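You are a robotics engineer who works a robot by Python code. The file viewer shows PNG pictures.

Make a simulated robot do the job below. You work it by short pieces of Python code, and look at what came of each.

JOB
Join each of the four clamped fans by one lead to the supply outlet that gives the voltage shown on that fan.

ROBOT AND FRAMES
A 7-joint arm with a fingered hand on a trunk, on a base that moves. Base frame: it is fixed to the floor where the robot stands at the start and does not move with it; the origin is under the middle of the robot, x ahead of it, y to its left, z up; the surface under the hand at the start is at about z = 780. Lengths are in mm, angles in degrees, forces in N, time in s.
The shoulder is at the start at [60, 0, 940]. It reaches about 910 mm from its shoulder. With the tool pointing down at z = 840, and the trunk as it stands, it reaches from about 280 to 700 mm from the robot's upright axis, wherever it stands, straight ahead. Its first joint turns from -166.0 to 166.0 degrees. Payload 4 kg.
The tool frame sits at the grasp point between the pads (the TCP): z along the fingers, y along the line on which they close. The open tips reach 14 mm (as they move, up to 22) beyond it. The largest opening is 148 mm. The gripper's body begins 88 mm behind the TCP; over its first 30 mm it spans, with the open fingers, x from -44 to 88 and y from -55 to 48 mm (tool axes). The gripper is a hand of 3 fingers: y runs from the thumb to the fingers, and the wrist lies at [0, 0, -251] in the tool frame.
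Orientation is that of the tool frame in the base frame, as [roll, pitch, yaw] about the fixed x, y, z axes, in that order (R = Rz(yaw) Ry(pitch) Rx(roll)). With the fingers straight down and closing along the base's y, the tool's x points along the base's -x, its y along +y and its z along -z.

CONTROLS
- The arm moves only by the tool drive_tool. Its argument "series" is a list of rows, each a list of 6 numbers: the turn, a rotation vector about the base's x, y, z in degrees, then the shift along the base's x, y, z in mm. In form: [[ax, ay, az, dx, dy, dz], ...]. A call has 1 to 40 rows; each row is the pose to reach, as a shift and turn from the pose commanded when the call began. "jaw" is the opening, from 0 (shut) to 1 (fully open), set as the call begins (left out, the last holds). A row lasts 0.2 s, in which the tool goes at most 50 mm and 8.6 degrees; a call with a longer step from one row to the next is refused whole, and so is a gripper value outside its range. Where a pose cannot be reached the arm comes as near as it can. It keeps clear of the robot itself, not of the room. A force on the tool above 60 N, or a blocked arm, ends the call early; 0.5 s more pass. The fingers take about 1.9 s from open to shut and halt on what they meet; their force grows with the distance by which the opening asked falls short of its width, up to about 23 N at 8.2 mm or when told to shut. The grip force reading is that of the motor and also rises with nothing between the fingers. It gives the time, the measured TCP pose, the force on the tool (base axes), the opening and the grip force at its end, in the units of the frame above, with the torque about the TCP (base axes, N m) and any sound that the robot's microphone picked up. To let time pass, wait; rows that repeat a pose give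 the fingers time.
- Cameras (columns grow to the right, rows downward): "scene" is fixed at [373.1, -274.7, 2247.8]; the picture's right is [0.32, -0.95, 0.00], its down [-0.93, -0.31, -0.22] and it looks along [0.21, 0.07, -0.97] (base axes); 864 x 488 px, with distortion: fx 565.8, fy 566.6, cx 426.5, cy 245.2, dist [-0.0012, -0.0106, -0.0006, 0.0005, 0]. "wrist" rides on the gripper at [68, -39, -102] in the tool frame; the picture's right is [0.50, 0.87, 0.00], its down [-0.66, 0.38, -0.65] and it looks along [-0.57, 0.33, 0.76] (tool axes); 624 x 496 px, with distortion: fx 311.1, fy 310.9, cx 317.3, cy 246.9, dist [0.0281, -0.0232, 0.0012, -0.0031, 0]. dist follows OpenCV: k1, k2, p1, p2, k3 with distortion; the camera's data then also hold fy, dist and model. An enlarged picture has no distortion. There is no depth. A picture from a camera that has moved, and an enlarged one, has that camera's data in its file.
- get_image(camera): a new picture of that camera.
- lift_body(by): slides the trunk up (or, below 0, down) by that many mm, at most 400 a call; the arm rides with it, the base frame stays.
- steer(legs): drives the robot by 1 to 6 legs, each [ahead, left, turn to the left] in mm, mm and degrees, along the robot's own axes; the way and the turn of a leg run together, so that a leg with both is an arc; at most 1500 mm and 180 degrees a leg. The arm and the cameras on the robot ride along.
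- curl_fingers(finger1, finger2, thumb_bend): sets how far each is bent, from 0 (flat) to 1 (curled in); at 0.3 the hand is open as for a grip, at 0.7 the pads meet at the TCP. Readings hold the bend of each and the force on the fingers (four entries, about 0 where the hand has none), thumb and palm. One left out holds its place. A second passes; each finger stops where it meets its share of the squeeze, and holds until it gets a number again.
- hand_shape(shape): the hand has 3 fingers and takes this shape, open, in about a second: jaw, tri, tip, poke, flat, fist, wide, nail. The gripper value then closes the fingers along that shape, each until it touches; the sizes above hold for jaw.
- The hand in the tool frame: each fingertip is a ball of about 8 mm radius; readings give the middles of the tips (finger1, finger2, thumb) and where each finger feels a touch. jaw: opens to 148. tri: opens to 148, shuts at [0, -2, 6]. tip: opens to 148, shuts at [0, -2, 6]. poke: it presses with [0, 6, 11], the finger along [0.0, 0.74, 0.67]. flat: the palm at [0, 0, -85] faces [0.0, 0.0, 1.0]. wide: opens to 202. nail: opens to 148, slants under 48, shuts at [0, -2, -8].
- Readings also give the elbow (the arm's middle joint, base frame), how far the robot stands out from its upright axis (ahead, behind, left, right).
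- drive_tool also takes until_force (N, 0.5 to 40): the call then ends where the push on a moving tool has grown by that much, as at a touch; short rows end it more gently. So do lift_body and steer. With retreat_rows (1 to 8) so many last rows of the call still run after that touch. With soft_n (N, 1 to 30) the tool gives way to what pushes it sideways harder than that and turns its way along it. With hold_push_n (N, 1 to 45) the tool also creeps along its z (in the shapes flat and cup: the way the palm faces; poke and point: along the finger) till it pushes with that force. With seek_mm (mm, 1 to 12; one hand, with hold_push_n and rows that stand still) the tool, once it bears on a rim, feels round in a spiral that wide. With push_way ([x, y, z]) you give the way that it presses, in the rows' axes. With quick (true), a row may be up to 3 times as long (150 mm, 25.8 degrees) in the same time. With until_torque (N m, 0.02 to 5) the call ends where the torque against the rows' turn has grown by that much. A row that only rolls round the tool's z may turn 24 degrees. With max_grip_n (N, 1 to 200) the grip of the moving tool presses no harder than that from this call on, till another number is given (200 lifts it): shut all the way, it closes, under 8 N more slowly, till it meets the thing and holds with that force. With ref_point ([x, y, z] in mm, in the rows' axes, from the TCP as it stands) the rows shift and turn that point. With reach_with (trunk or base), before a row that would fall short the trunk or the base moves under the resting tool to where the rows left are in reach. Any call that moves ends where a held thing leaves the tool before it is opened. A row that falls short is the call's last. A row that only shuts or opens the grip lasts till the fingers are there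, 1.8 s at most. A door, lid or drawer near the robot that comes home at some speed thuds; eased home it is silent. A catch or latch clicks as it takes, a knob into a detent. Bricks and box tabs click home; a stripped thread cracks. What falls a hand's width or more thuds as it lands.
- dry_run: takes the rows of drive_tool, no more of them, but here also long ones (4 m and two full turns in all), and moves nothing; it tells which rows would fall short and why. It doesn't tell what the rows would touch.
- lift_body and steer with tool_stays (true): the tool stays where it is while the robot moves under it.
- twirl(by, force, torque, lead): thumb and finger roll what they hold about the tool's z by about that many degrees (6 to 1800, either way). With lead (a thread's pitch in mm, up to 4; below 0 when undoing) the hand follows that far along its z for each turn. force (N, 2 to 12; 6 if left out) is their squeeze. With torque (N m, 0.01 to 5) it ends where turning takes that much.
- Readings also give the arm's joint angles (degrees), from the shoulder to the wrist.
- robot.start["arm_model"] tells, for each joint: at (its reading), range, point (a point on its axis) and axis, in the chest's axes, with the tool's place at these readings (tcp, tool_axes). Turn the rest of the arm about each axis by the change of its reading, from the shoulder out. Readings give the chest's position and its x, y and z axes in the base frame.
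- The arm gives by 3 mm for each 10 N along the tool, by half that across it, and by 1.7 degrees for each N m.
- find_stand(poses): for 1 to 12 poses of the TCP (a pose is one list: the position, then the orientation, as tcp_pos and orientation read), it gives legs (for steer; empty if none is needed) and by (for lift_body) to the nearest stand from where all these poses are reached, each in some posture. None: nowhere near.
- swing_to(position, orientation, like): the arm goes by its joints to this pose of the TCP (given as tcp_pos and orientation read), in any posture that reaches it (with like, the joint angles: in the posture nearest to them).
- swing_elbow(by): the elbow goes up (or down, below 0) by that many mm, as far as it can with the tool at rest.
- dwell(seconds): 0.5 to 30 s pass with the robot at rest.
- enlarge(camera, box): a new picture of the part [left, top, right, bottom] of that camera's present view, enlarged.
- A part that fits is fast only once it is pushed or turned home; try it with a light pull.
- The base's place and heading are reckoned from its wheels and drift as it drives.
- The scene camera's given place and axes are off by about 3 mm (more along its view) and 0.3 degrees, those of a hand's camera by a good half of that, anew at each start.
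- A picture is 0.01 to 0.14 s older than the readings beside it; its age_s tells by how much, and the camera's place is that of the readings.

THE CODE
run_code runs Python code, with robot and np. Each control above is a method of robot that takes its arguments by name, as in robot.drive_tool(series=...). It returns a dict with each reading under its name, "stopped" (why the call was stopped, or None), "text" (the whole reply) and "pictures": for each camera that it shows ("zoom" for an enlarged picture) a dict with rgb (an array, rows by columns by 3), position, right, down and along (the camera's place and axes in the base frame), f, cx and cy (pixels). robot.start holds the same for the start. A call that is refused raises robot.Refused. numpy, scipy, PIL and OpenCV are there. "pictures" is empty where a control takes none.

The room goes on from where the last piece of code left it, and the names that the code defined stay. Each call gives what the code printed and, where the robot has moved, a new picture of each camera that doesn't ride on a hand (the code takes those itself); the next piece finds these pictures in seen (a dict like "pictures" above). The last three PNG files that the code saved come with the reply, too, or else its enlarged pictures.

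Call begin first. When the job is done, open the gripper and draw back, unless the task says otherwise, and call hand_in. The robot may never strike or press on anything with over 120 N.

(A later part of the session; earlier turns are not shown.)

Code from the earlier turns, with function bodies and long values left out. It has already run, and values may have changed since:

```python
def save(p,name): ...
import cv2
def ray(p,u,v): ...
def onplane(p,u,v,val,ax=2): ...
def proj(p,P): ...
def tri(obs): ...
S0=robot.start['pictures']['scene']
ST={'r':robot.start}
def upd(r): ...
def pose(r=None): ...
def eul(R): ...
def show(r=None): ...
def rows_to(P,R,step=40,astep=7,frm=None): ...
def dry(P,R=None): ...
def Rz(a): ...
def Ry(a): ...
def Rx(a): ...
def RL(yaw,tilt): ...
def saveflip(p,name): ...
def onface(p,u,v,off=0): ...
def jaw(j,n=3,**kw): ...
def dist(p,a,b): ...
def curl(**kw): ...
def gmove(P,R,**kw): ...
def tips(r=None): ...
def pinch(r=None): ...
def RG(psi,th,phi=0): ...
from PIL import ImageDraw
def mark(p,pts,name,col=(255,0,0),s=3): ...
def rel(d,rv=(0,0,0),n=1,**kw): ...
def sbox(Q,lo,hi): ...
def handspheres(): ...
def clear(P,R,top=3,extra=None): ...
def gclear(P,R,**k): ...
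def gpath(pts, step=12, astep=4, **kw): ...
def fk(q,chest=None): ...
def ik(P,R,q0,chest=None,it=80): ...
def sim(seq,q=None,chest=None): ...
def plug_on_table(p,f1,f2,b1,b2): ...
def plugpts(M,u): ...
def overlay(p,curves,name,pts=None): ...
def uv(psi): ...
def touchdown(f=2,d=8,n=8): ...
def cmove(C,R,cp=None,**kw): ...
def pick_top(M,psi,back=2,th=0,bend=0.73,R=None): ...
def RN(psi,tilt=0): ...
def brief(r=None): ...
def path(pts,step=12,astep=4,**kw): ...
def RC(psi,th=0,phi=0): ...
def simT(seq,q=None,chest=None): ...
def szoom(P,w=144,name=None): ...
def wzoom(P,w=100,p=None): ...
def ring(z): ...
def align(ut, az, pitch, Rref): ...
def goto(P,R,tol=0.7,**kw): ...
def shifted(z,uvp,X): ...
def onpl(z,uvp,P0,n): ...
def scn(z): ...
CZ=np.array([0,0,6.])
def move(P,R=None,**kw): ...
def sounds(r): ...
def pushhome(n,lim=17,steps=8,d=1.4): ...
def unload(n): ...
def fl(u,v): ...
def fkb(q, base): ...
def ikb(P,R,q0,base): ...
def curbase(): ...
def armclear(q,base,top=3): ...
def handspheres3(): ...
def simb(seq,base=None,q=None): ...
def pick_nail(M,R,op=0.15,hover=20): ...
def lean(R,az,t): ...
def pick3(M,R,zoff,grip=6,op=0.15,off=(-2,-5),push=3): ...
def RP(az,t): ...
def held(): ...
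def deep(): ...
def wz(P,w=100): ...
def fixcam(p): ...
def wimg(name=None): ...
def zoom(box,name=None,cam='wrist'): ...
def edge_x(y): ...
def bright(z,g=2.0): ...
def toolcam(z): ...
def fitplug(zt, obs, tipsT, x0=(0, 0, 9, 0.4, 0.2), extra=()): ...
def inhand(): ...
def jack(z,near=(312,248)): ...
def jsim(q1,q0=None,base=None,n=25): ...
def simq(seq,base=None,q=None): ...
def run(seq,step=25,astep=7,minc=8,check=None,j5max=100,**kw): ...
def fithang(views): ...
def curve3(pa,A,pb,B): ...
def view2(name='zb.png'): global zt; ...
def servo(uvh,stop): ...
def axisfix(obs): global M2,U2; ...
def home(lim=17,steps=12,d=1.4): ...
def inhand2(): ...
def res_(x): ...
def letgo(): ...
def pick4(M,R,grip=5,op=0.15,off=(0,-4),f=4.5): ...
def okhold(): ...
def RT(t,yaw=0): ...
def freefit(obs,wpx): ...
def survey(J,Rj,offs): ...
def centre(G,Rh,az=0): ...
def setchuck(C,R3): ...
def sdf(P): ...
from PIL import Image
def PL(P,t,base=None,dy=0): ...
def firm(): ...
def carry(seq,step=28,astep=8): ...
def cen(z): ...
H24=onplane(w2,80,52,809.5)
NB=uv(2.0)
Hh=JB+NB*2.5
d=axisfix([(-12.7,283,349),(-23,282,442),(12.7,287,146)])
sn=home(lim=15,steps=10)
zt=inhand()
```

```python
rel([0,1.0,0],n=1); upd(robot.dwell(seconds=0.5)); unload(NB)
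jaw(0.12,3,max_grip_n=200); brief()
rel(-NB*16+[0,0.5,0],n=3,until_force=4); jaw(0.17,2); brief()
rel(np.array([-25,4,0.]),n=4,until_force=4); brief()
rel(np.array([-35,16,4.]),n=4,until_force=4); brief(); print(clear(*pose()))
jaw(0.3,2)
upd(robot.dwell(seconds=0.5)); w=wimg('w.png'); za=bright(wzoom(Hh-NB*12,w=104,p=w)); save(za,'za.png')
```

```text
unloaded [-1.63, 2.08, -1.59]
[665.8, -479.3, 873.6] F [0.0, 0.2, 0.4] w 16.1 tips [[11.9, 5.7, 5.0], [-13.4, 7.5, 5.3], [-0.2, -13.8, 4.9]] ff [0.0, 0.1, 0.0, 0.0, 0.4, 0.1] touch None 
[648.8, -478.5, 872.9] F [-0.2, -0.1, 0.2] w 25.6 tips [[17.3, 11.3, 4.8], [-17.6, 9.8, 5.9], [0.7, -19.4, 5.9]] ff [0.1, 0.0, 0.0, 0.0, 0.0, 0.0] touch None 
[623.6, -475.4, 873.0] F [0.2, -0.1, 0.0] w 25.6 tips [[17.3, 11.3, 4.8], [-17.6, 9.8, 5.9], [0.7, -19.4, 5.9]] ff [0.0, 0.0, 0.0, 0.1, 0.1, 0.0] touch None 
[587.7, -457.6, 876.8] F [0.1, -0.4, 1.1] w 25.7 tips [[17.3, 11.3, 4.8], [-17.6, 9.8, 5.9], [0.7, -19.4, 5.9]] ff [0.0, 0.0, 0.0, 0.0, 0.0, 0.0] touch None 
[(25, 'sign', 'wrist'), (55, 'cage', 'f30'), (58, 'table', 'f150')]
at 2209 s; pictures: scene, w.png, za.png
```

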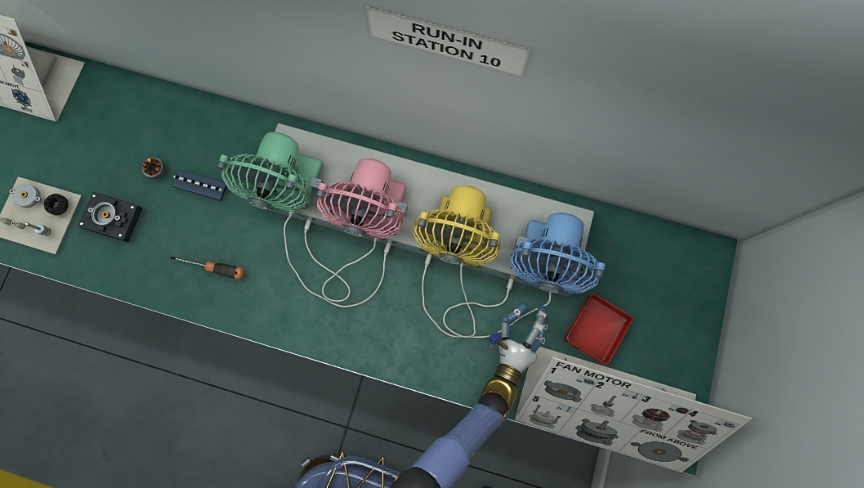

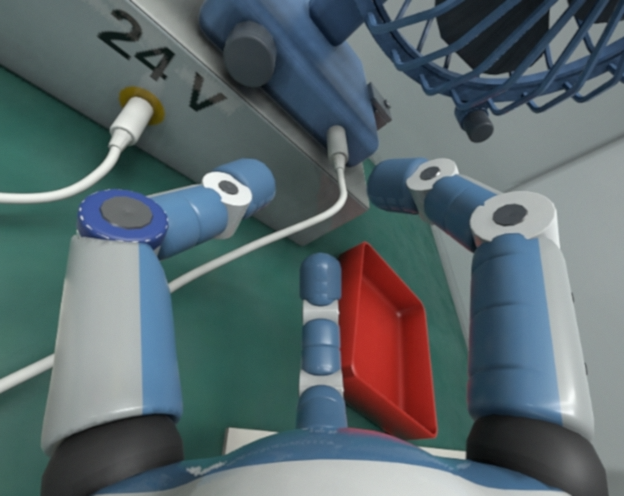

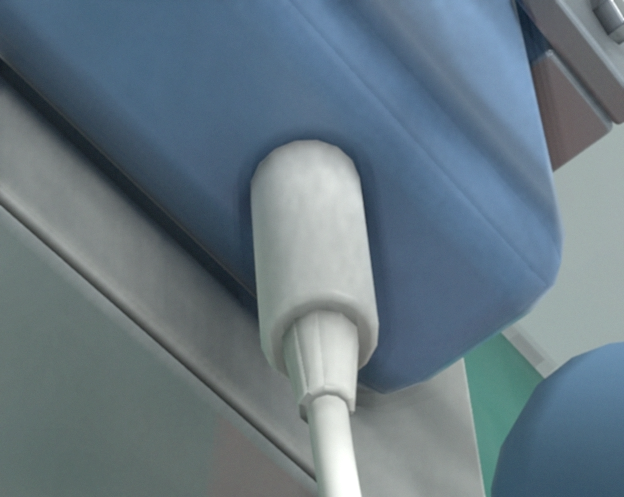

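```python
seq=[((565,-435,897),RC(-12,80)@Rz(10)),((580,-400,895),RC(-30,76)@Rz(10))]
print('\n'.join(simq(seq)[4]))
ok=run(seq,step=12,astep=5); upd(robot.dwell(seconds=0.5))
w=wimg('w.png'); za=bright(wzoom(Hh-NB*8,w=104,p=w)); zb=bright(wzoom(H24-NB*8,w=104,p=w))
Image.fromarray(np.hstack([za['rgb'],zb['rgb']])).save('za.png')
ims=[]
for P in ([660,-408,811],[650,-188,811],[648,35,811],[645,143,811]):
    zz=szoom(np.array(P,float),w=48); ims.append(zz['rgb'][:,216:648])
Image.fromarray(np.hstack(ims)).save('zs.png')
```

```text
[ 565. -435.  897.] q [ 11.8  55.8 -11.3  93.4 -10.8 -50.3  85. ] err 0.0 (35, 'sign', 'body') (78, 'sign', 'fore')
[ 580. -400.  895.] q [ -4.9  56.7 -17.3  89.   32.1 -38.3  64.8] err 0.0 (58, 'cage', 'f30') (123, 'sign', 'fore')
[565.3, -435.9, 897.6] [12.1, 55.8, -11.0, 93.0, -11.0, -49.9, 85.2] [0.1, 0.0, 0.0, 0.0, 0.1, 0.0] 
[579.9, -399.6, 895.8] [-5.0, 56.5, -17.7, 89.0, 31.7, -38.0, 64.8] [0.0, 0.1, 0.1, 0.0, 0.0, 0.0]
at 2212 s; pictures: scene, w.png, za.png, zs.png
```

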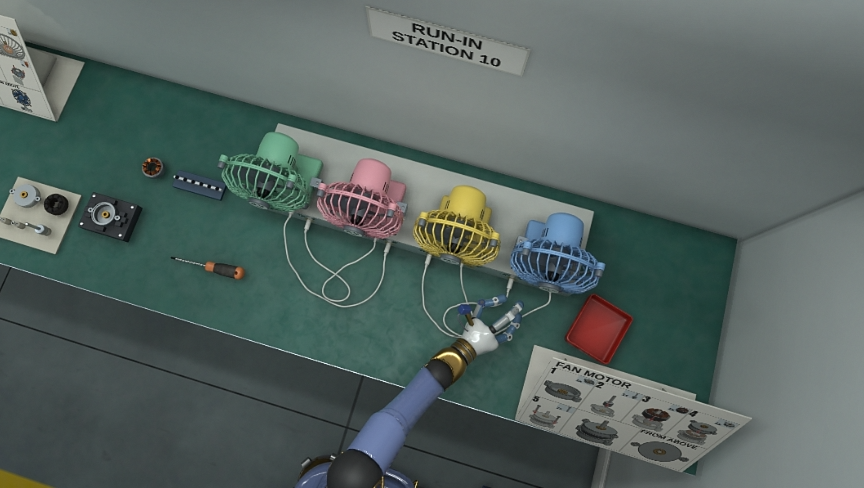

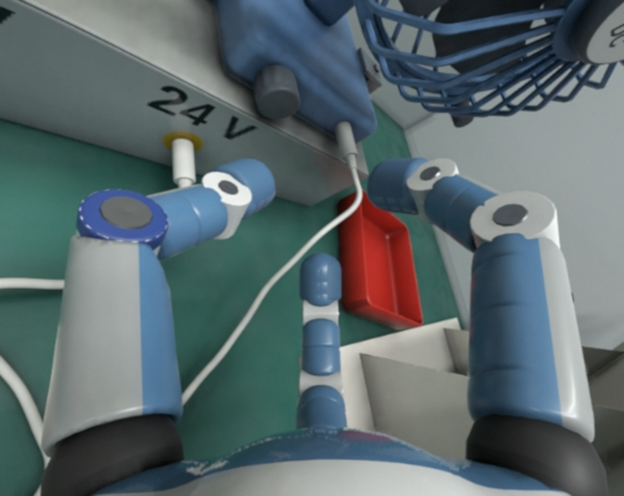

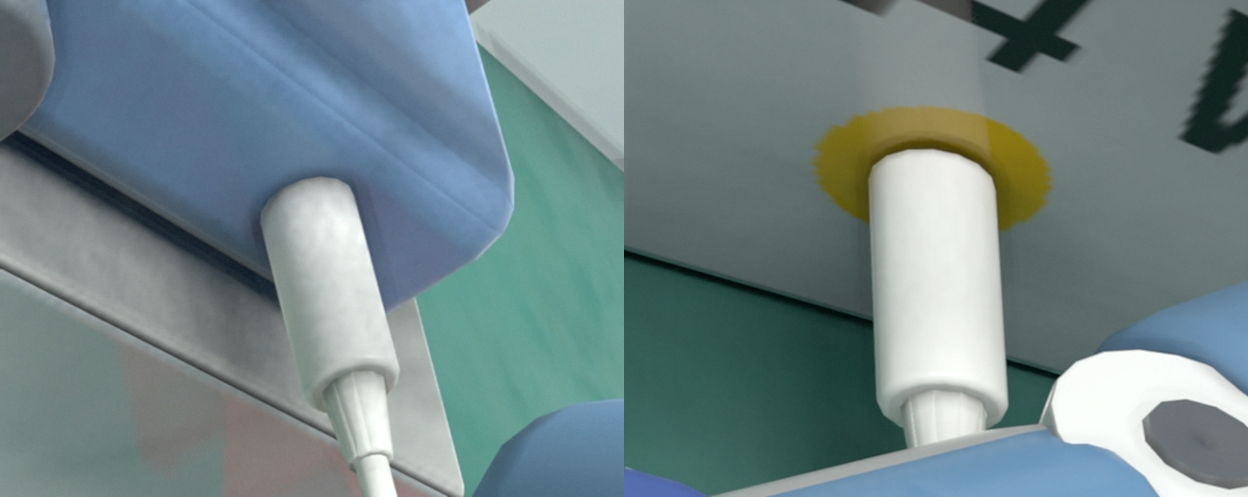

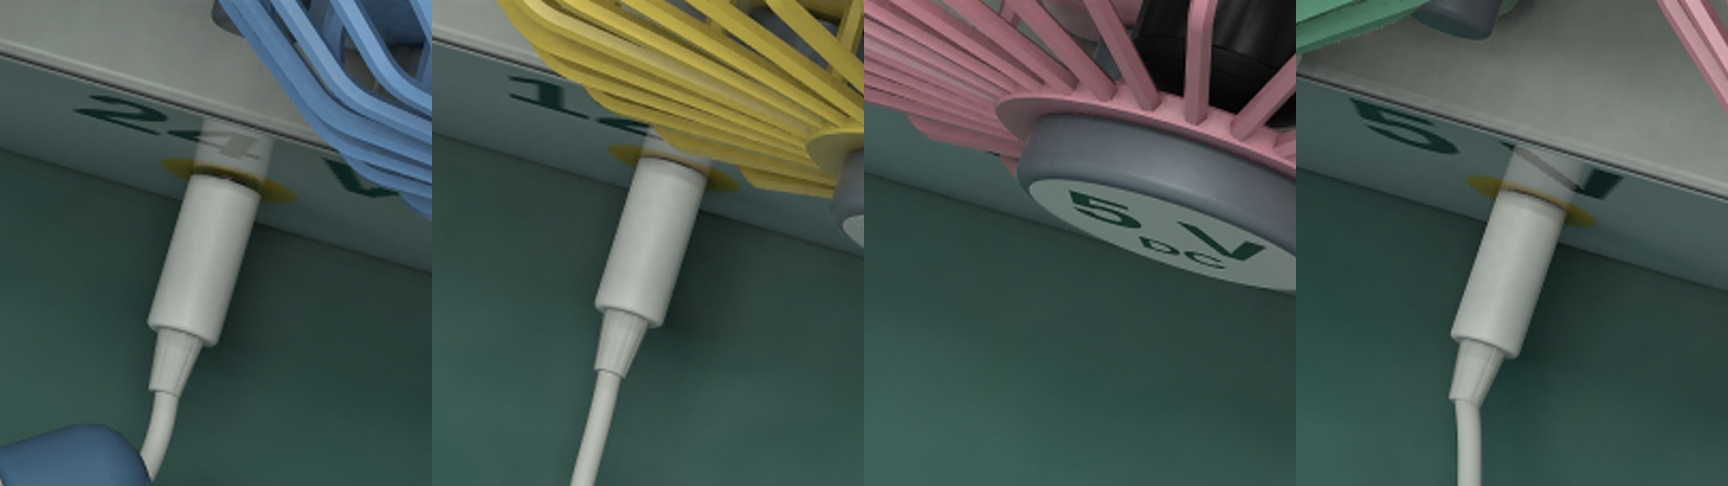

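```python
wA=w
seq=[((540,-340,900),RC(-15,72)),((500,-250,905),RC(-3,66))]
ok=run(seq,step=18,astep=6); upd(robot.dwell(seconds=0.5)); wB=wimg('w.png')
seq=[((450,-215,915),RC(-1,52)),((340,-212,950),RC(-1,10)),((290,-150,960),RC(0,0))]
ok=run(seq,step=25,astep=7)
z=szoom(np.array([560,-320,785.]),w=220,name='sz.png')
```

```text
[539.8, -339.3, 896.9] [-3.1, 47.0, -14.2, 104.9, 6.4, -42.1, 67.8] [0.0, 0.0, 0.0, 0.0, 0.0, 0.1] 
[500.1, -251.1, 906.9] [-5.4, 37.6, -10.9, 115.1, -5.8, -38.5, 69.8] [0.1, 0.1, 0.0, 0.0, 0.1, 0.2] 
[449.4, -215.8, 915.1] [-7.1, 26.8, -8.3, 119.5, -7.6, -18.5, 70.4] [0.0, 0.1, 0.0, 0.0, 0.0, 0.0] 
[342.0, -210.6, 951.1] [7.7, 19.4, 10.1, 102.7, -5.4, 48.2, 65.0] [0.0, 0.1, 0.0, 0.1, 0.0, 0.1] 
[290.5, -152.1, 960.5] [2.0, 18.1, 12.2, 102.5, -4.1, 59.8, 71.1] [0.0, 0.1, 0.1, 0.0, 0.0, 0.1]
at 2220 s; pictures: scene, w.png, sz.png
```

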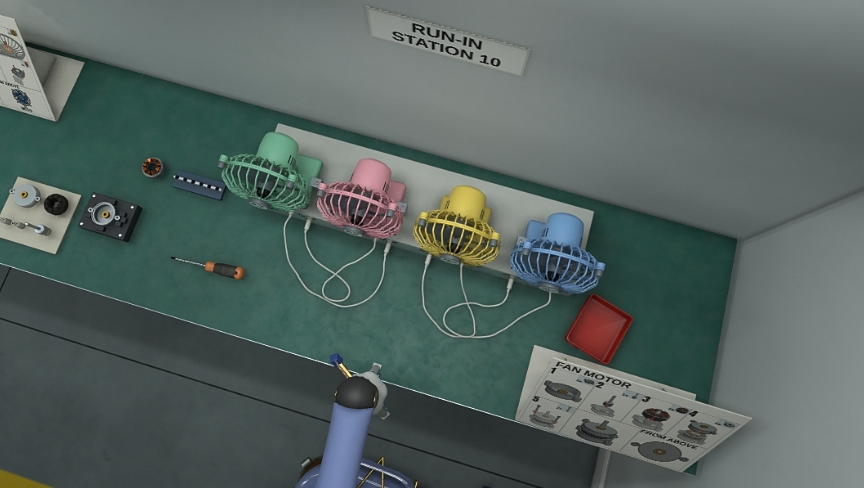

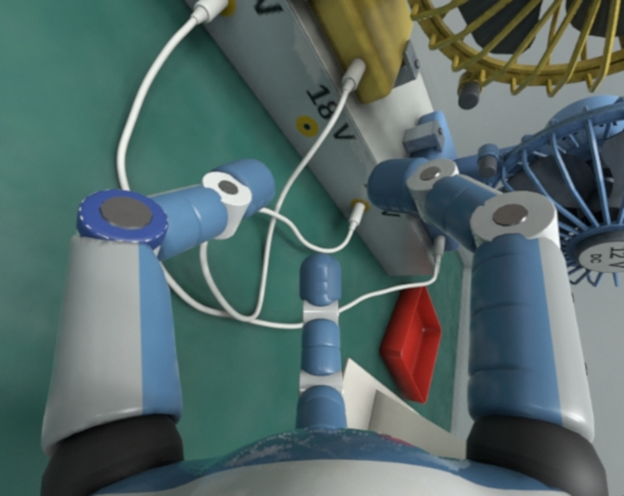

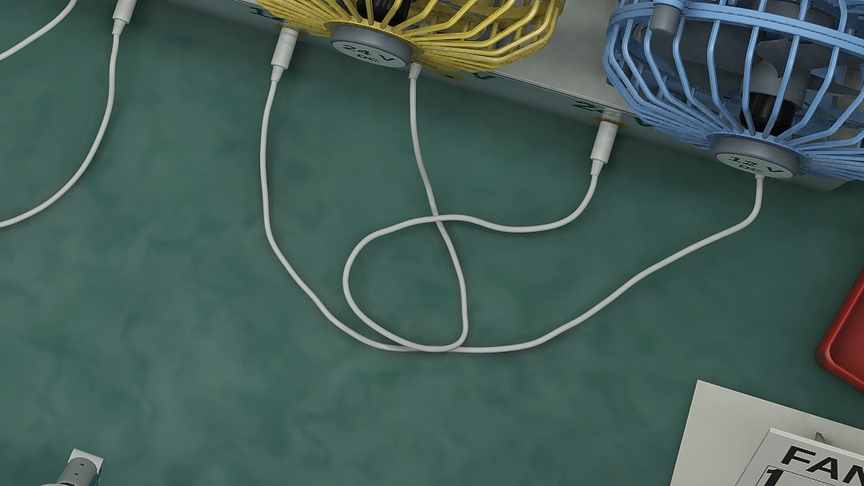

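```python
R3=RC(2,72); jaw(0.17,1)
seq=[((340,-212,950),RC(-1,10)),((460,-225,910),RC(-3,55)),((510,-270,895),RC(-4,70)),((560,-375,870),RC(-2,72)),((600,-387,835),R3)]
ok=run(seq,step=24,astep=7); upd(robot.dwell(seconds=0.5))
wC=wimg('w.png'); zc=bright(wzoom(H24-NB*12,w=104,p=wC)); save(zc,'zc.png'); print(zb['position'])
```

```text
[338.7, -210.2, 949.1] [7.0, 19.2, 9.3, 103.3, -4.8, 47.8, 65.1] [0.0, 0.0, 0.1, 0.0, 0.0, 0.0] 
[458.7, -226.0, 909.7] [-13.0, 29.7, -16.0, 118.9, -9.7, -22.4, 75.9] [0.0, 0.0, 0.0, 0.0, 0.0, 0.0] 
[509.8, -271.0, 893.5] [-8.8, 43.7, -17.3, 113.6, -5.6, -47.1, 74.8] [0.1, 0.0, 0.1, 0.0, 0.1, 0.1] 
[560.7, -372.6, 869.5] [6.3, 54.6, -16.0, 95.5, -24.6, -46.5, 85.6] [0.1, 0.0, 0.0, 0.0, 0.0, 0.0] 
[601.2, -388.5, 835.1] [11.2, 64.2, -13.5, 79.9, -33.8, -43.9, 91.6] [0.1, 0.0, 0.0, 0.0, 0.0, 0.1] 
[ 534.1 -301.5  966.8]
at 2228 s; pictures: scene, w.png, zc.png
```

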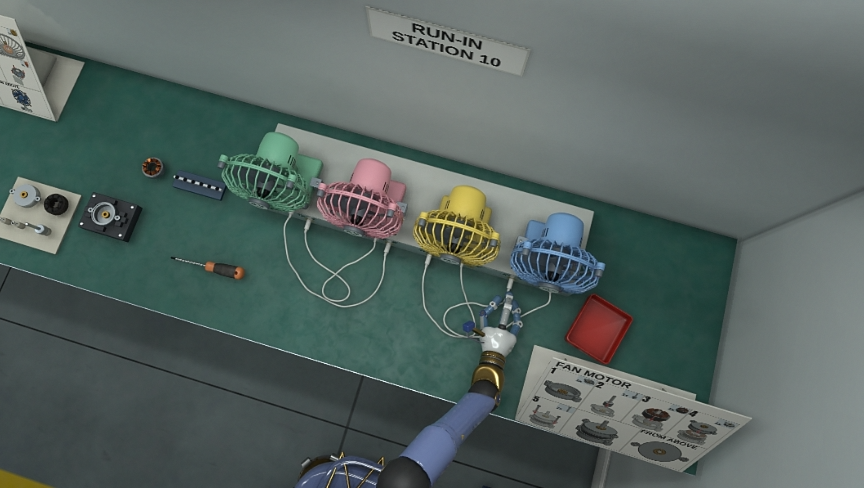

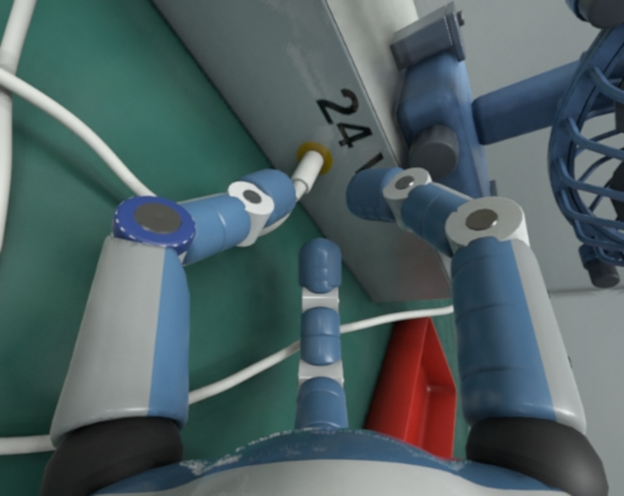

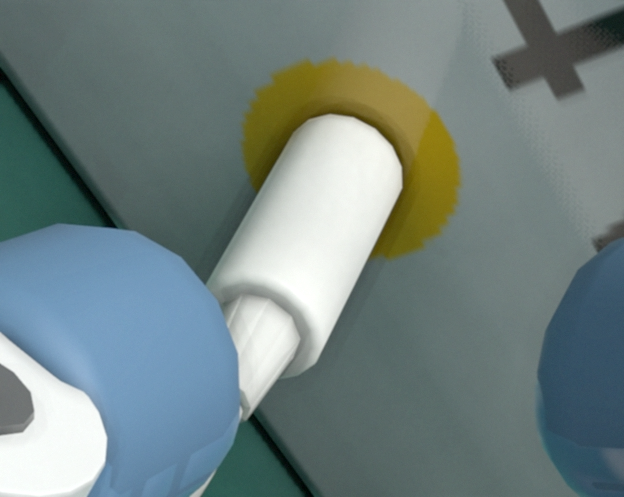

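```python
Hc,res=tri([(zb,308.5,172),(zc,352,160)]); print(Hc,res)
Bk,res=tri([(zb,317,398),(zc,264,325)]); print(Bk,res)
C=Bk+NB*8.5+[0,0,-0.3]; print(C)
cmove(C-NB*16+[0,0,5],R3,cp=CZ,step=5,until_force=3); brief()
cmove(C+[0,0,0.5],R3,cp=CZ,step=4,until_force=3); brief()
setchuck(C,R3)
zt=inhand(); p_,R_=pose(); overlay(zt,plugpts(R_.T@(Bk+NB*12.7-p_),R_.T@NB),'za.png',pts=[CZ]); brief()
```

```text
[ 666.  -385.1  811.3] [0.3, 0.3]
[ 640.3 -385.9  810.3] [0.1, 0.1]
[ 648.8 -385.6  810. ]
[626.9, -384.5, 819.3] F [-1.0, -0.2, 1.6] w 25.8 tips [[18.7, 10.2, 5.7], [-18.7, 9.8, 6.4], [0.6, -21.0, 6.3]] ff [0.0, 0.0, 0.0, 0.0, 0.1, 0.0] touch None 
[644.1, -387.1, 811.6] F [-1.1, 0.0, 0.3] w 25.8 tips [[18.7, 10.2, 5.7], [-18.7, 9.8, 6.4], [0.6, -21.0, 6.3]] ff [0.0, 0.0, 0.0, 0.0, 0.0, 0.1] touch None 
[-1.3  1.5 -1.1]
[-0.6 -1.1  0.5]
[-0.2  0.4  1.1]
[642.9, -385.4, 812.9] F [0.3, -0.2, -0.5] w 25.8 tips [[18.7, 10.2, 5.7], [-18.7, 9.8, 6.4], [0.6, -21.0, 6.3]] ff [0.0, 0.1, 0.1, 0.1, 0.0, 0.0] touch None
at 2235 s; pictures: scene, za.png
```

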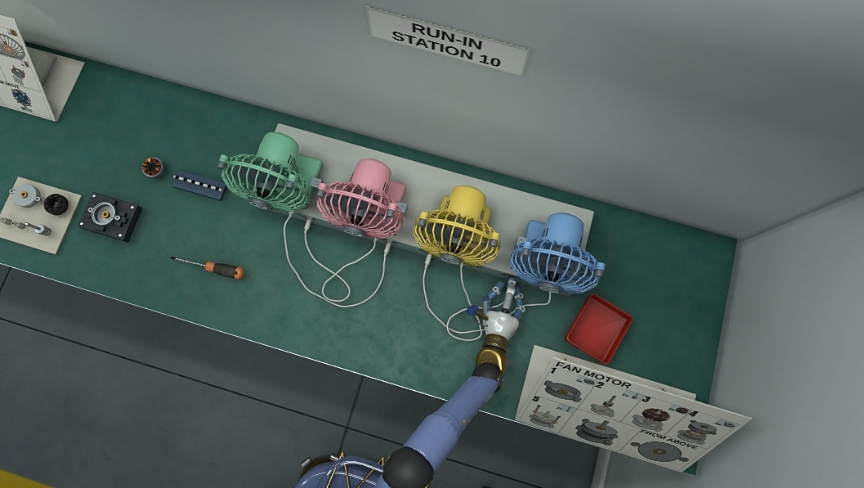

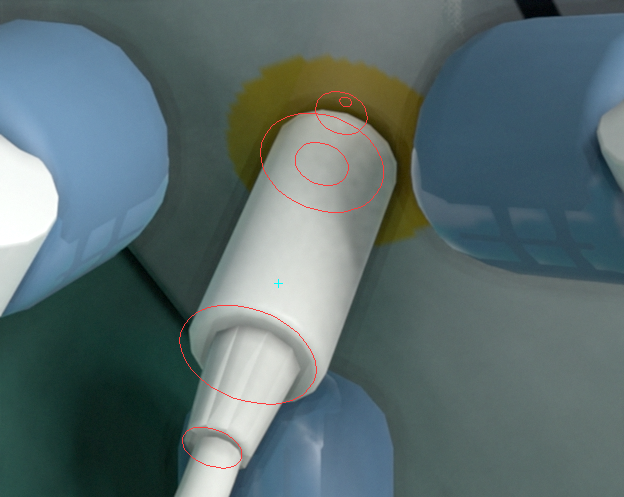

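```python
jaw(0.11,2); jaw(0,3,max_grip_n=7); jaw(0,3,max_grip_n=14); upd(robot.dwell(seconds=0.5)); brief(); print(ST['r']['mean force'])
zt=inhand(); save(zt,'za.png')
sn=home(lim=13.5,steps=8); print(sn); brief()
zt=inhand(); save(zt,'zb.png')
```

```text
[643.3, -385.4, 812.9] F [0.9, -0.4, 0.3] w 7.5 tips [[9.1, 4.6, 5.9], [-10.5, 6.2, 5.5], [0.2, -11.9, 5.0]] ff [12.8, 13.3, 0.1, 0.0, 12.4, 0.0] touch [[4.8, 3.3, 6.9], [-6.1, 3.4, 6.5], [-0.5, -5.3, 4.7]] 
[1.37, -0.26, 0.69]
[643.3, -385.4, 813.1] [-1.56, -0.17, -0.1] [12.2, 14.0, 0.1, 0.1, 13.1, 0.0] [] None
[643.5, -385.6, 813.2] [-3.15, 0.06, 0.53] [12.7, 13.7, 0.0, 0.1, 13.7, 0.0] [] None
[643.9, -387.3, 812.3] [-7.84, 0.26, 1.09] [13.4, 14.3, 0.1, 0.0, 14.3, 0.0] [] None
[646.7, -387.1, 813.2] [-9.62, 0.24, 1.23] [14.3, 14.7, 0.1, 0.0, 14.8, 0.0] [] None
[646.9, -387.2, 813.2] [-10.5, -0.21, 1.38] [14.8, 14.8, 0.0, 0.0, 15.0, 0.0] [] None
[646.8, -386.8, 812.7] [-13.94, -0.09, 1.25] [15.5, 15.4, 0.0, 0.1, 15.7, 0.0] [] None
False
[646.8, -386.8, 812.7] F [-13.5, 0.0, 2.8] w 8.1 tips [[9.2, 5.4, 5.0], [-10.6, 4.8, 5.4], [0.2, -11.9, 5.0]] ff [15.5, 15.4, 0.0, 0.1, 15.7, 0.0] touch [[4.4, 3.6, 6.3], [-7.1, 2.6, 5.2], [0.3, -6.1, 4.5]]
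at 2244 s; pictures: scene, za.png, zb.png
```

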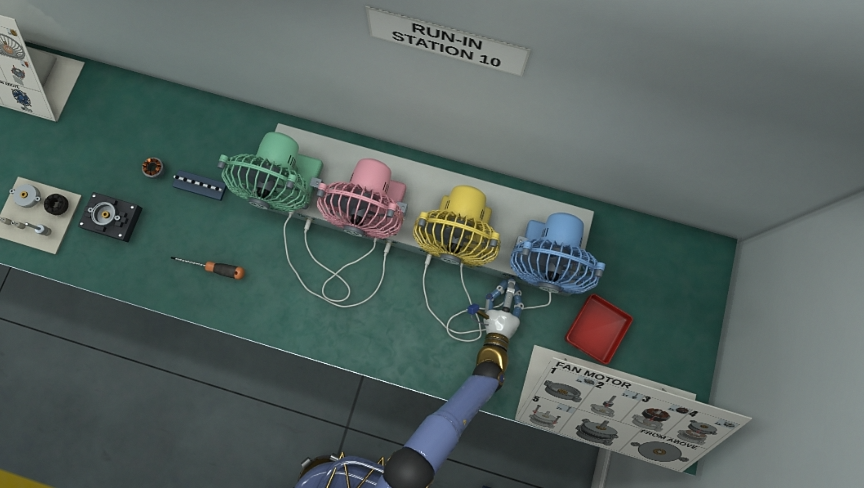

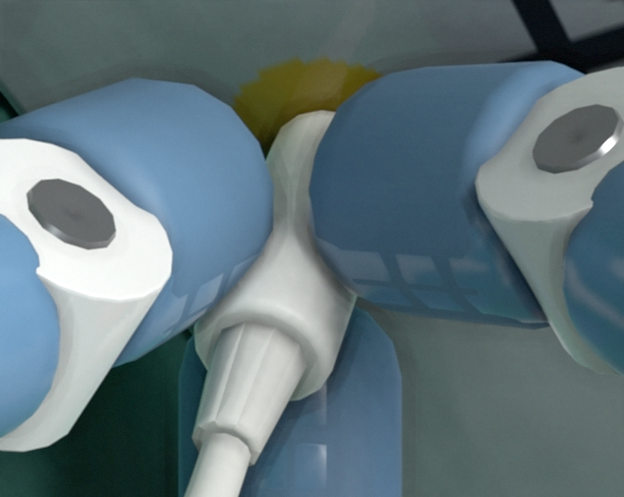

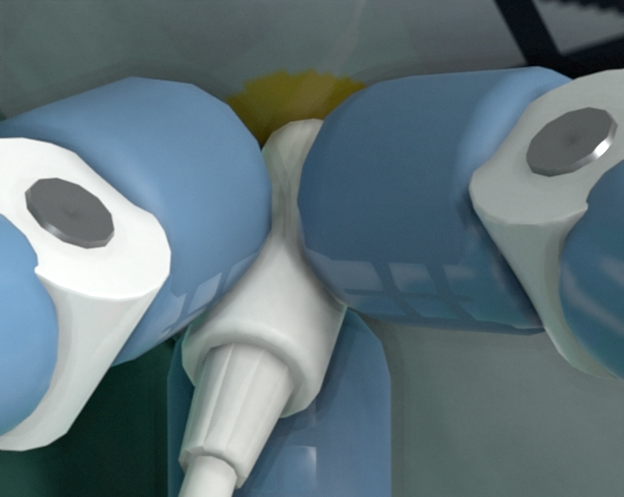

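```python
unload(NB); jaw(0.12,3,max_grip_n=200); jaw(0.17,2); brief()
rel(-NB*18+[0,0,3],n=4,until_force=3); brief()
rel(-NB*22+[0,0,20],n=5,until_force=3); brief()
rel(-NB*25+[0,5,30],n=5,until_force=3); brief()
wimg('w.png')
zs=szoom(np.array([660,-408,811.]),w=48,name='zs.png')
```

```text
unloaded [0.02, -1.6, 0.45]
[646.3, -384.4, 811.7] F [-0.2, -0.1, 0.3] w 24.7 tips [[17.7, 10.3, 6.0], [-16.4, 10.8, 6.4], [0.3, -20.7, 5.9]] ff [0.0, 0.0, 0.0, 0.0, 0.1, 0.1] touch None 
[628.0, -388.3, 815.2] F [0.1, -0.1, 0.7] w 25.1 tips [[17.7, 10.3, 6.0], [-16.4, 10.8, 6.4], [0.3, -20.7, 5.9]] ff [0.0, 0.1, 0.0, 0.0, 0.0, 0.0] touch None 
[605.0, -387.8, 835.2] F [-0.7, -0.2, 0.1] w 25.1 tips [[17.7, 10.3, 6.0], [-16.4, 10.8, 6.4], [0.3, -20.7, 5.9]] ff [0.0, 0.0, 0.0, 0.0, 0.0, 0.1] touch None 
[581.9, -384.6, 865.5] F [0.6, -0.2, -0.4] w 25.1 tips [[17.7, 10.3, 6.0], [-16.4, 10.8, 6.4], [0.3, -20.7, 5.9]] ff [0.0, 0.0, 0.0, 0.1, 0.1, 0.1] touch None
at 2254 s; pictures: scene, w.png, zs.png
```

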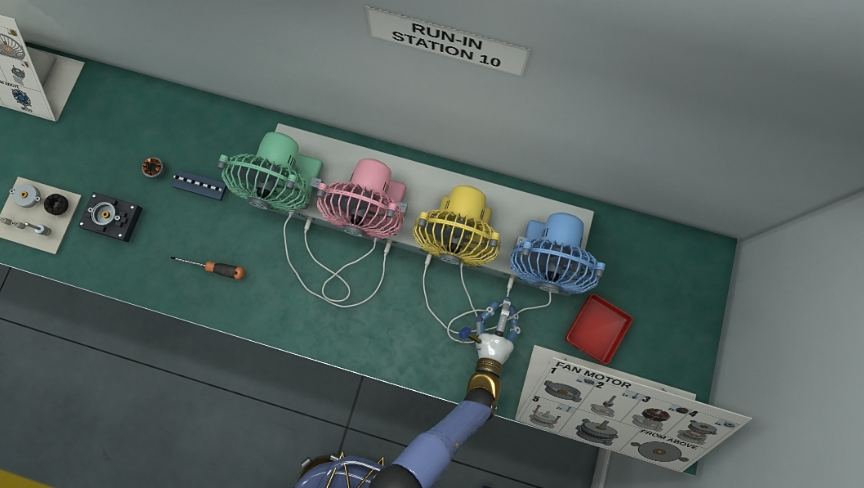

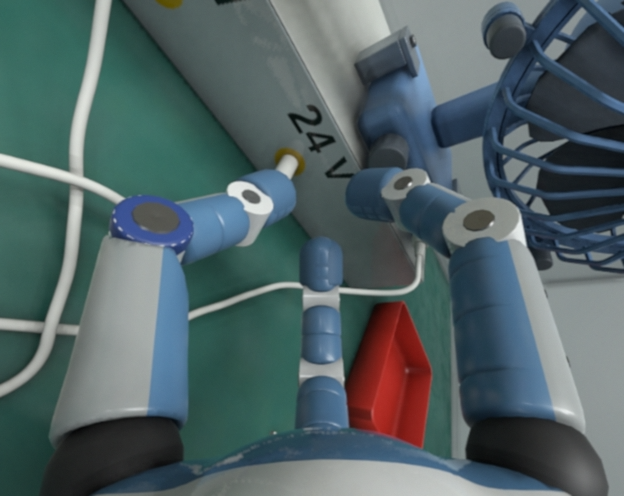

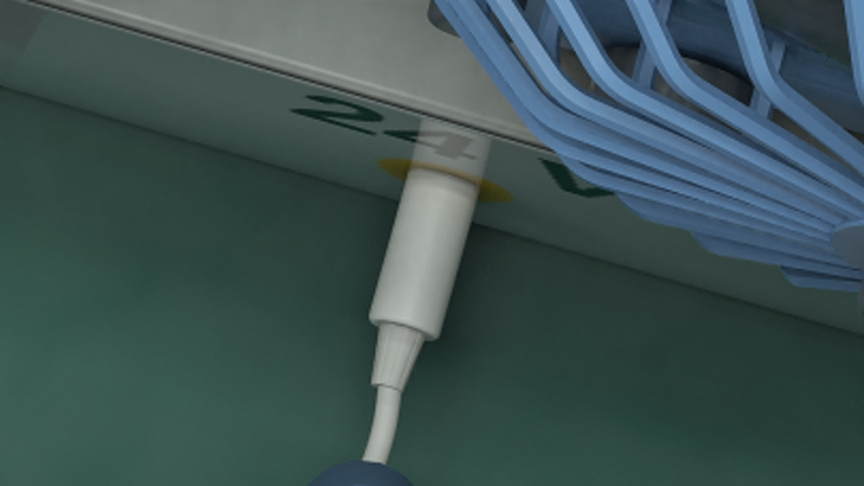

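```python
JYn=np.array([678.,-252,872])
seq=[((545,-340,895),RC(-10,72)),((555,-215,905),RC(-25,70))]
ok=run(seq,step=18,astep=6); upd(robot.dwell(seconds=0.5))
w=wimg('w.png'); z1=bright(wzoom(JYn-NB*8,w=104,p=w)); z2=bright(wzoom(np.array([652,-166,810.]),w=104,p=w))
seq=[((520,-120,915),RC(0,66)),((555,10,910),RC(-12,66))]
print('\n'.join(simq(seq)[4]))
ok=run(seq,step=20,astep=6); upd(robot.dwell(seconds=0.5))
w=wimg('w2.png'); z3=bright(wzoom(np.array([662,-27,872.]),w=104,p=w)); z4=bright(wzoom(np.array([648,-56,810.]),w=104,p=w))
Image.fromarray(np.vstack([np.hstack([z1['rgb'],z2['rgb']]),np.hstack([z3['rgb'],z4['rgb']])])).save('za.png')
```

```text
[544.4, -340.0, 894.3] [-3.1, 48.4, -18.0, 104.0, -6.0, -43.8, 77.4] [0.1, 0.0, 0.0, 0.0, 0.0, 0.0] 
[556.3, -215.6, 906.9] [-35.0, 53.2, -33.1, 96.2, 52.9, -27.3, 50.4] [0.0, 0.0, 0.0, 0.0, 0.0, 0.0] 
[ 520. -120.  915.] q [-25.6  40.3 -16.9 109.1  11.6 -32.7  65. ] err 0.0 (73, 'cage', 'f30') (179, 'table', 'fore')
[555.  10. 910.] q [-56.9  61.  -44.1  82.8  95.  -14.4  18.1] err 0.0 (61, 'cage', 'f30') (194, 'table', 'fore')
[518.9, -118.2, 915.4] [-25.6, 40.0, -16.4, 109.3, 13.0, -32.7, 63.8] [0.1, 0.0, 0.1, 0.0, 0.0, 0.0] 
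[554.5, 10.1, 906.9] [-57.2, 60.9, -44.4, 83.4, 93.7, -13.9, 19.6] [0.0, 0.1, 0.0, 0.1, 0.1, 0.1]
at 2262 s; pictures: scene, w.png, w2.png, za.png
```

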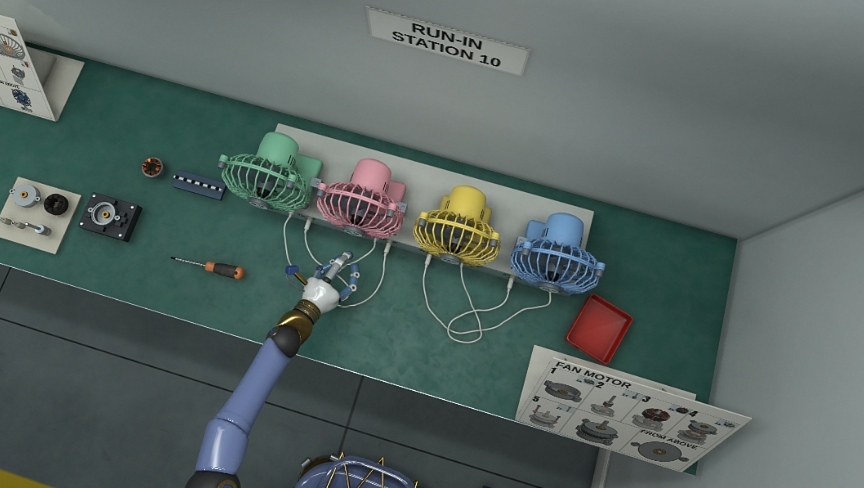

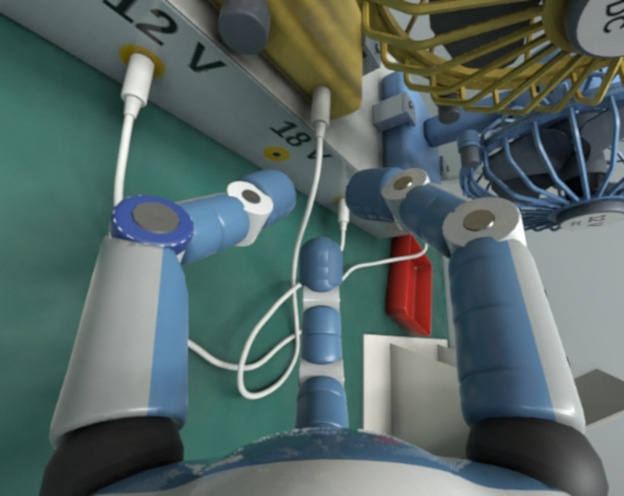

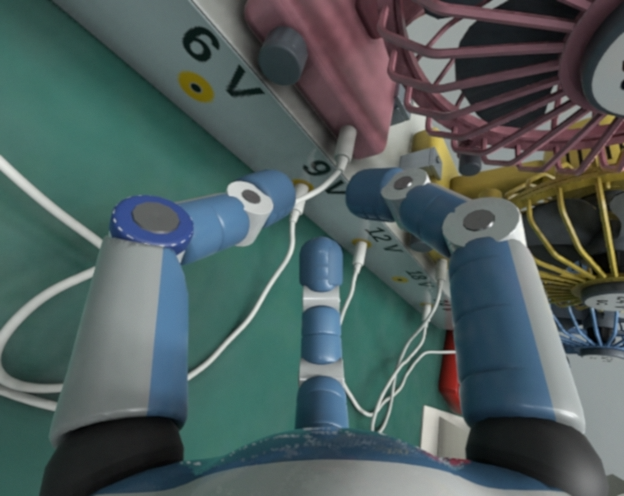

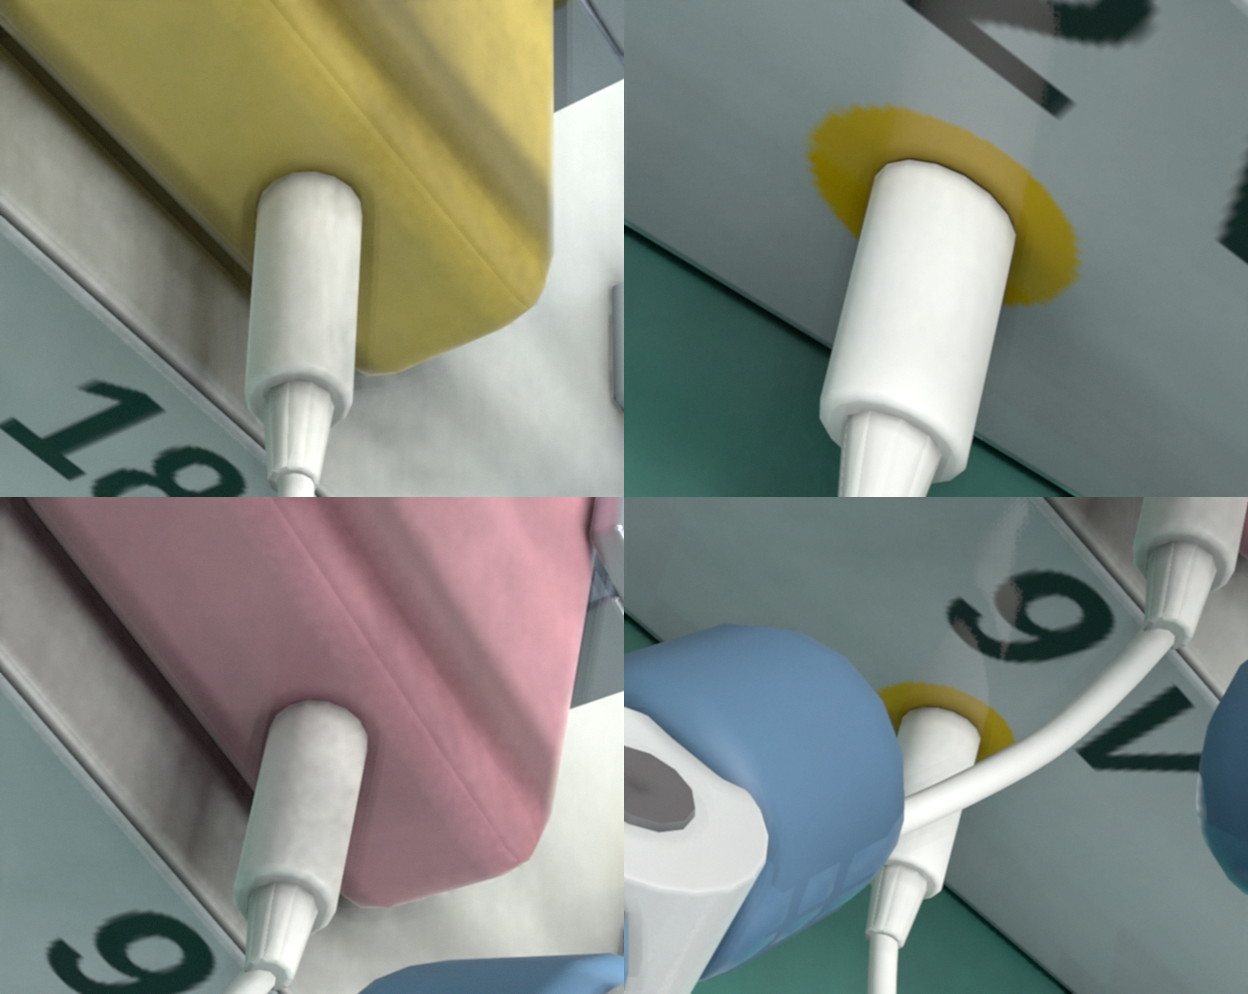

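```python
seq=[((520,20,915),RC(12,66)),((530,200,915),RC(20,68))]
print('\n'.join(simq(seq)[4]))
ok=run(seq,step=20,astep=6); upd(robot.dwell(seconds=0.5))
w=wimg('w2.png'); z3=bright(wzoom(np.array([652,198,872.]),w=104,p=w)); z4=bright(wzoom(np.array([640,164,810.]),w=104,p=w))
Image.fromarray(np.hstack([z3['rgb'],z4['rgb']])).save('za.png')
ims=[]
for u,v in ((258,203),(355,231),(452,259),(551,288)):
    zz=zoom([u-18,v-10,u+18,v+10],cam='scene'); ims.append(cv2.resize(zz['rgb'],(432,244),interpolation=cv2.INTER_AREA))
Image.fromarray(np.hstack(ims)).save('zs.png')
```

```text
[520.  20. 915.] q [-34.4  43.2 -14.8 101.7  11.5 -28.8  63.5] err 0.0 (69, 'cage', 'f30') (194, 'table', 'fore')
[530. 200. 915.] q [-49.3  56.3 -20.8  77.6  27.8 -17.9  55.7] err 0.0 (81, 'cage', 'f30') (191, 'table', 'fore')
[517.9, 19.4, 916.2] [-34.3, 43.1, -14.6, 102.0, 12.1, -29.2, 63.0] [0.0, 0.0, 0.0, 0.0, 0.1, 0.1] 
[531.3, 200.5, 913.9] [-48.7, 56.4, -20.2, 77.4, 27.6, -18.3, 55.3] [0.0, 0.0, 0.0, 0.1, 0.0, 0.0]
at 2266 s; pictures: scene, w2.png, za.png, zs.png
```

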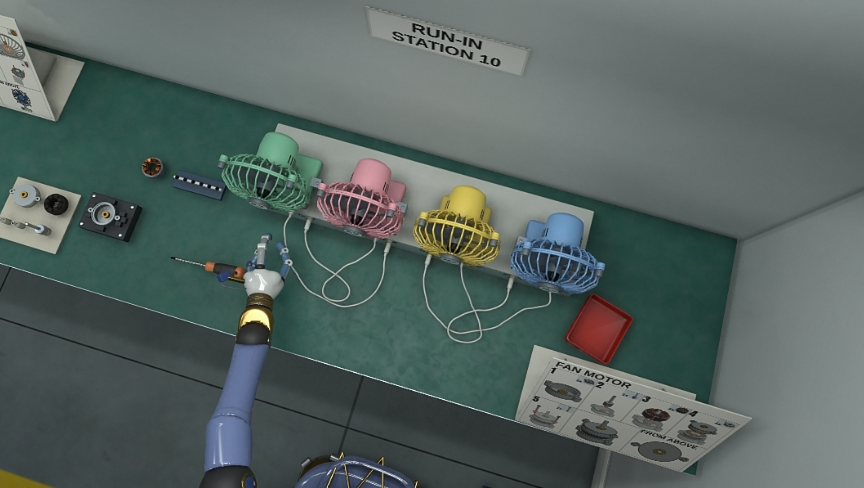

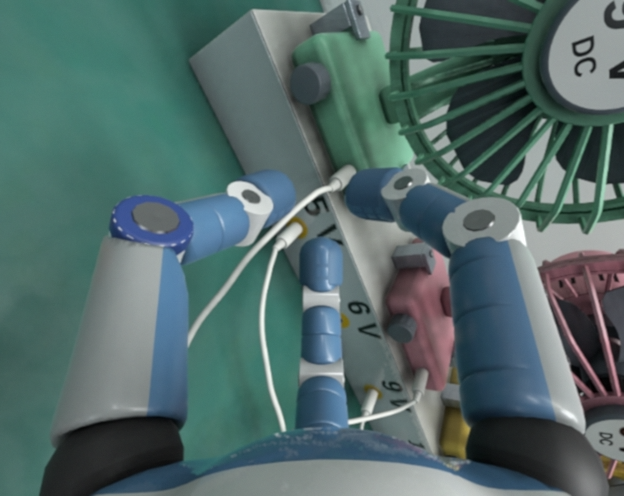

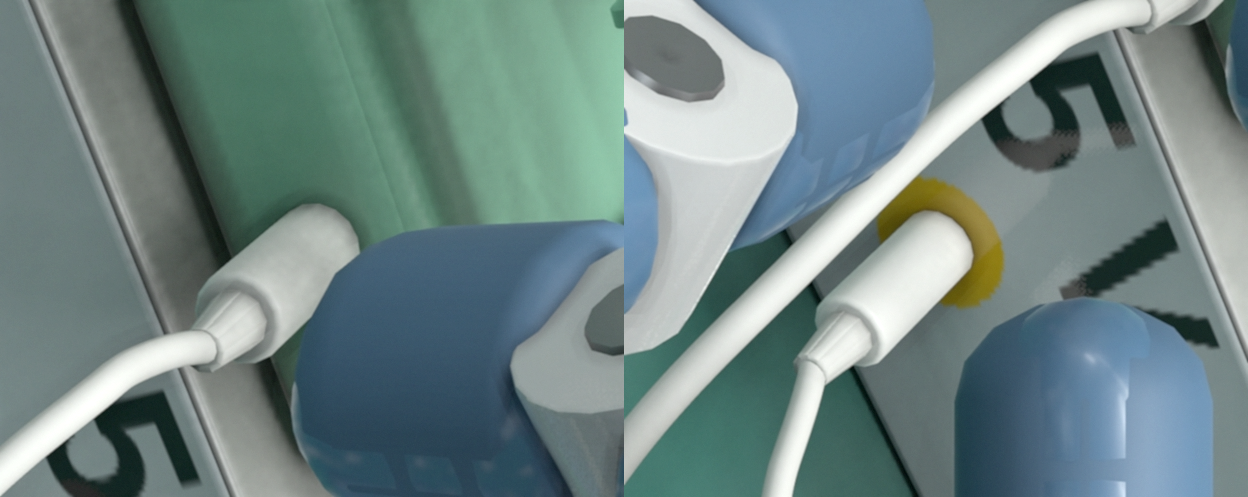

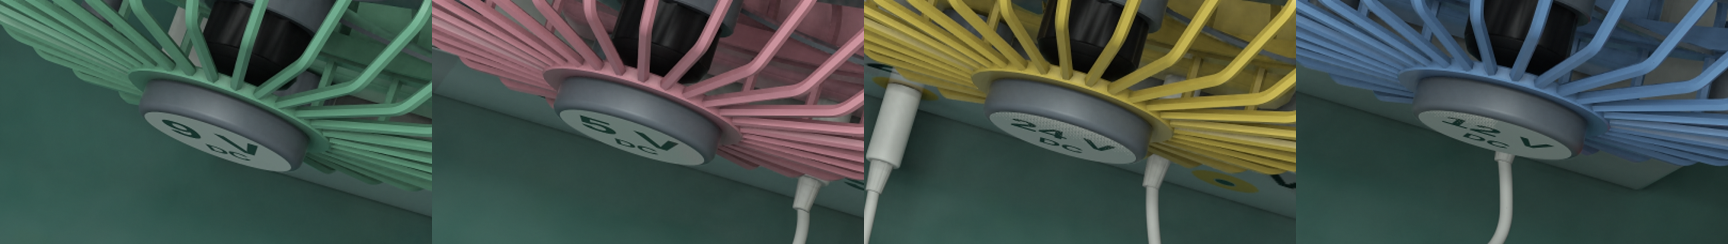

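```python
seq=[((490,0,920),RC(15,62)),((450,-200,920),RC(0,52)),((340,-205,950),RC(0,10)),((280,-130,960),RC(0,0))]
print('\n'.join(simq(seq)[4]))
ok=run(seq,step=25,astep=7)
z=szoom(np.array([540,-300,785.]),w=240)
SOFF=np.array([-6,23,0.])
def sod(z):
    s=scn(z); s['position']=np.array(s['position'])+SOFF; return s
def grid(z,name):
    s=sod(z); im=Image.fromarray(z['rgb']); dr=ImageDraw.Draw(im)
    for x in (400,450,500,550,600):
        pts=proj(s,np.array([[x,y,783.] for y in (-50,-520)])); dr.line([tuple(p) for p in pts],fill=(255,200,0),width=1); dr.text(tuple(pts[1]),str(x),fill=(255,255,0))
    for y in (-100,-200,-300,-400,-500):
        pts=proj(s,np.array([[x,y,783.] for x in (390,620)])); dr.line([tuple(p) for p in pts],fill=(255,200,0),width=1); dr.text(tuple(pts[0]),str(y),fill=(255,255,0))
    im.save(name)
grid(z,'sz.png')
s0=sod(S0)
print('home foot',onplane(s0,358,352,782),onplane(s0,518,402,782),'top',onplane(s0,366.5,278,1042),onplane(s0,554.5,335,1042))
Image.fromarray(S0['rgb']).crop((320,230,620,430)).resize((1200,800),Image.LANCZOS).save('s0.png')
```

```text
[490.   0. 920.] q [-28.2  36.7  -9.7 108.8   3.2 -26.8  64.5] err 0.0 (84, 'cage', 'f30') (193, 'table', 'fore')
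[ 450. -200.  920.] q [-10.2  26.2  -9.9 119.5  -7.2 -17.5  70.7] err 0.0 (124, 'cage', 'f30') (208, 'rack', 'chest')
[ 340. -205.  950.] q [  9.3  19.5  12.6 103.2  -6.   47.9  65.2] err 0.0 (132, 'table', 'f150') (208, 'rack', 'chest')
[ 280. -130.  960.] q [  1.8  17.2  15.5 104.   -5.3  59.5  75. ] err 0.0 (171, 'table', 'f270') (208, 'rack', 'chest')
[490.6, 0.9, 922.1] [-28.3, 36.5, -10.0, 108.5, 1.9, -26.0, 65.7] [0.1, 0.0, 0.1, 0.0, 0.0, 0.0] 
[448.6, -202.7, 920.8] [-8.7, 26.1, -8.7, 119.5, -6.9, -17.9, 69.4] [0.1, 0.0, 0.0, 0.0, 0.1, 0.0] 
[340.3, -203.6, 950.3] [9.4, 20.0, 13.1, 102.2, -6.3, 48.9, 65.7] [0.0, 0.0, 0.0, 0.0, 0.0, 0.1] 
[281.7, -130.8, 959.4] [1.6, 17.3, 15.3, 104.0, -5.5, 59.1, 75.2] [0.0, 0.0, 0.0, 0.0, 0.1, 0.0] 
home foot [365.6 -72.5 782. ] [ 376.1 -493.7  782. ] top [ 519.3  -69.  1042. ] [ 529.8 -486.2 1042. ]
at 2273 s; pictures: scene, sz.png, s0.png
```

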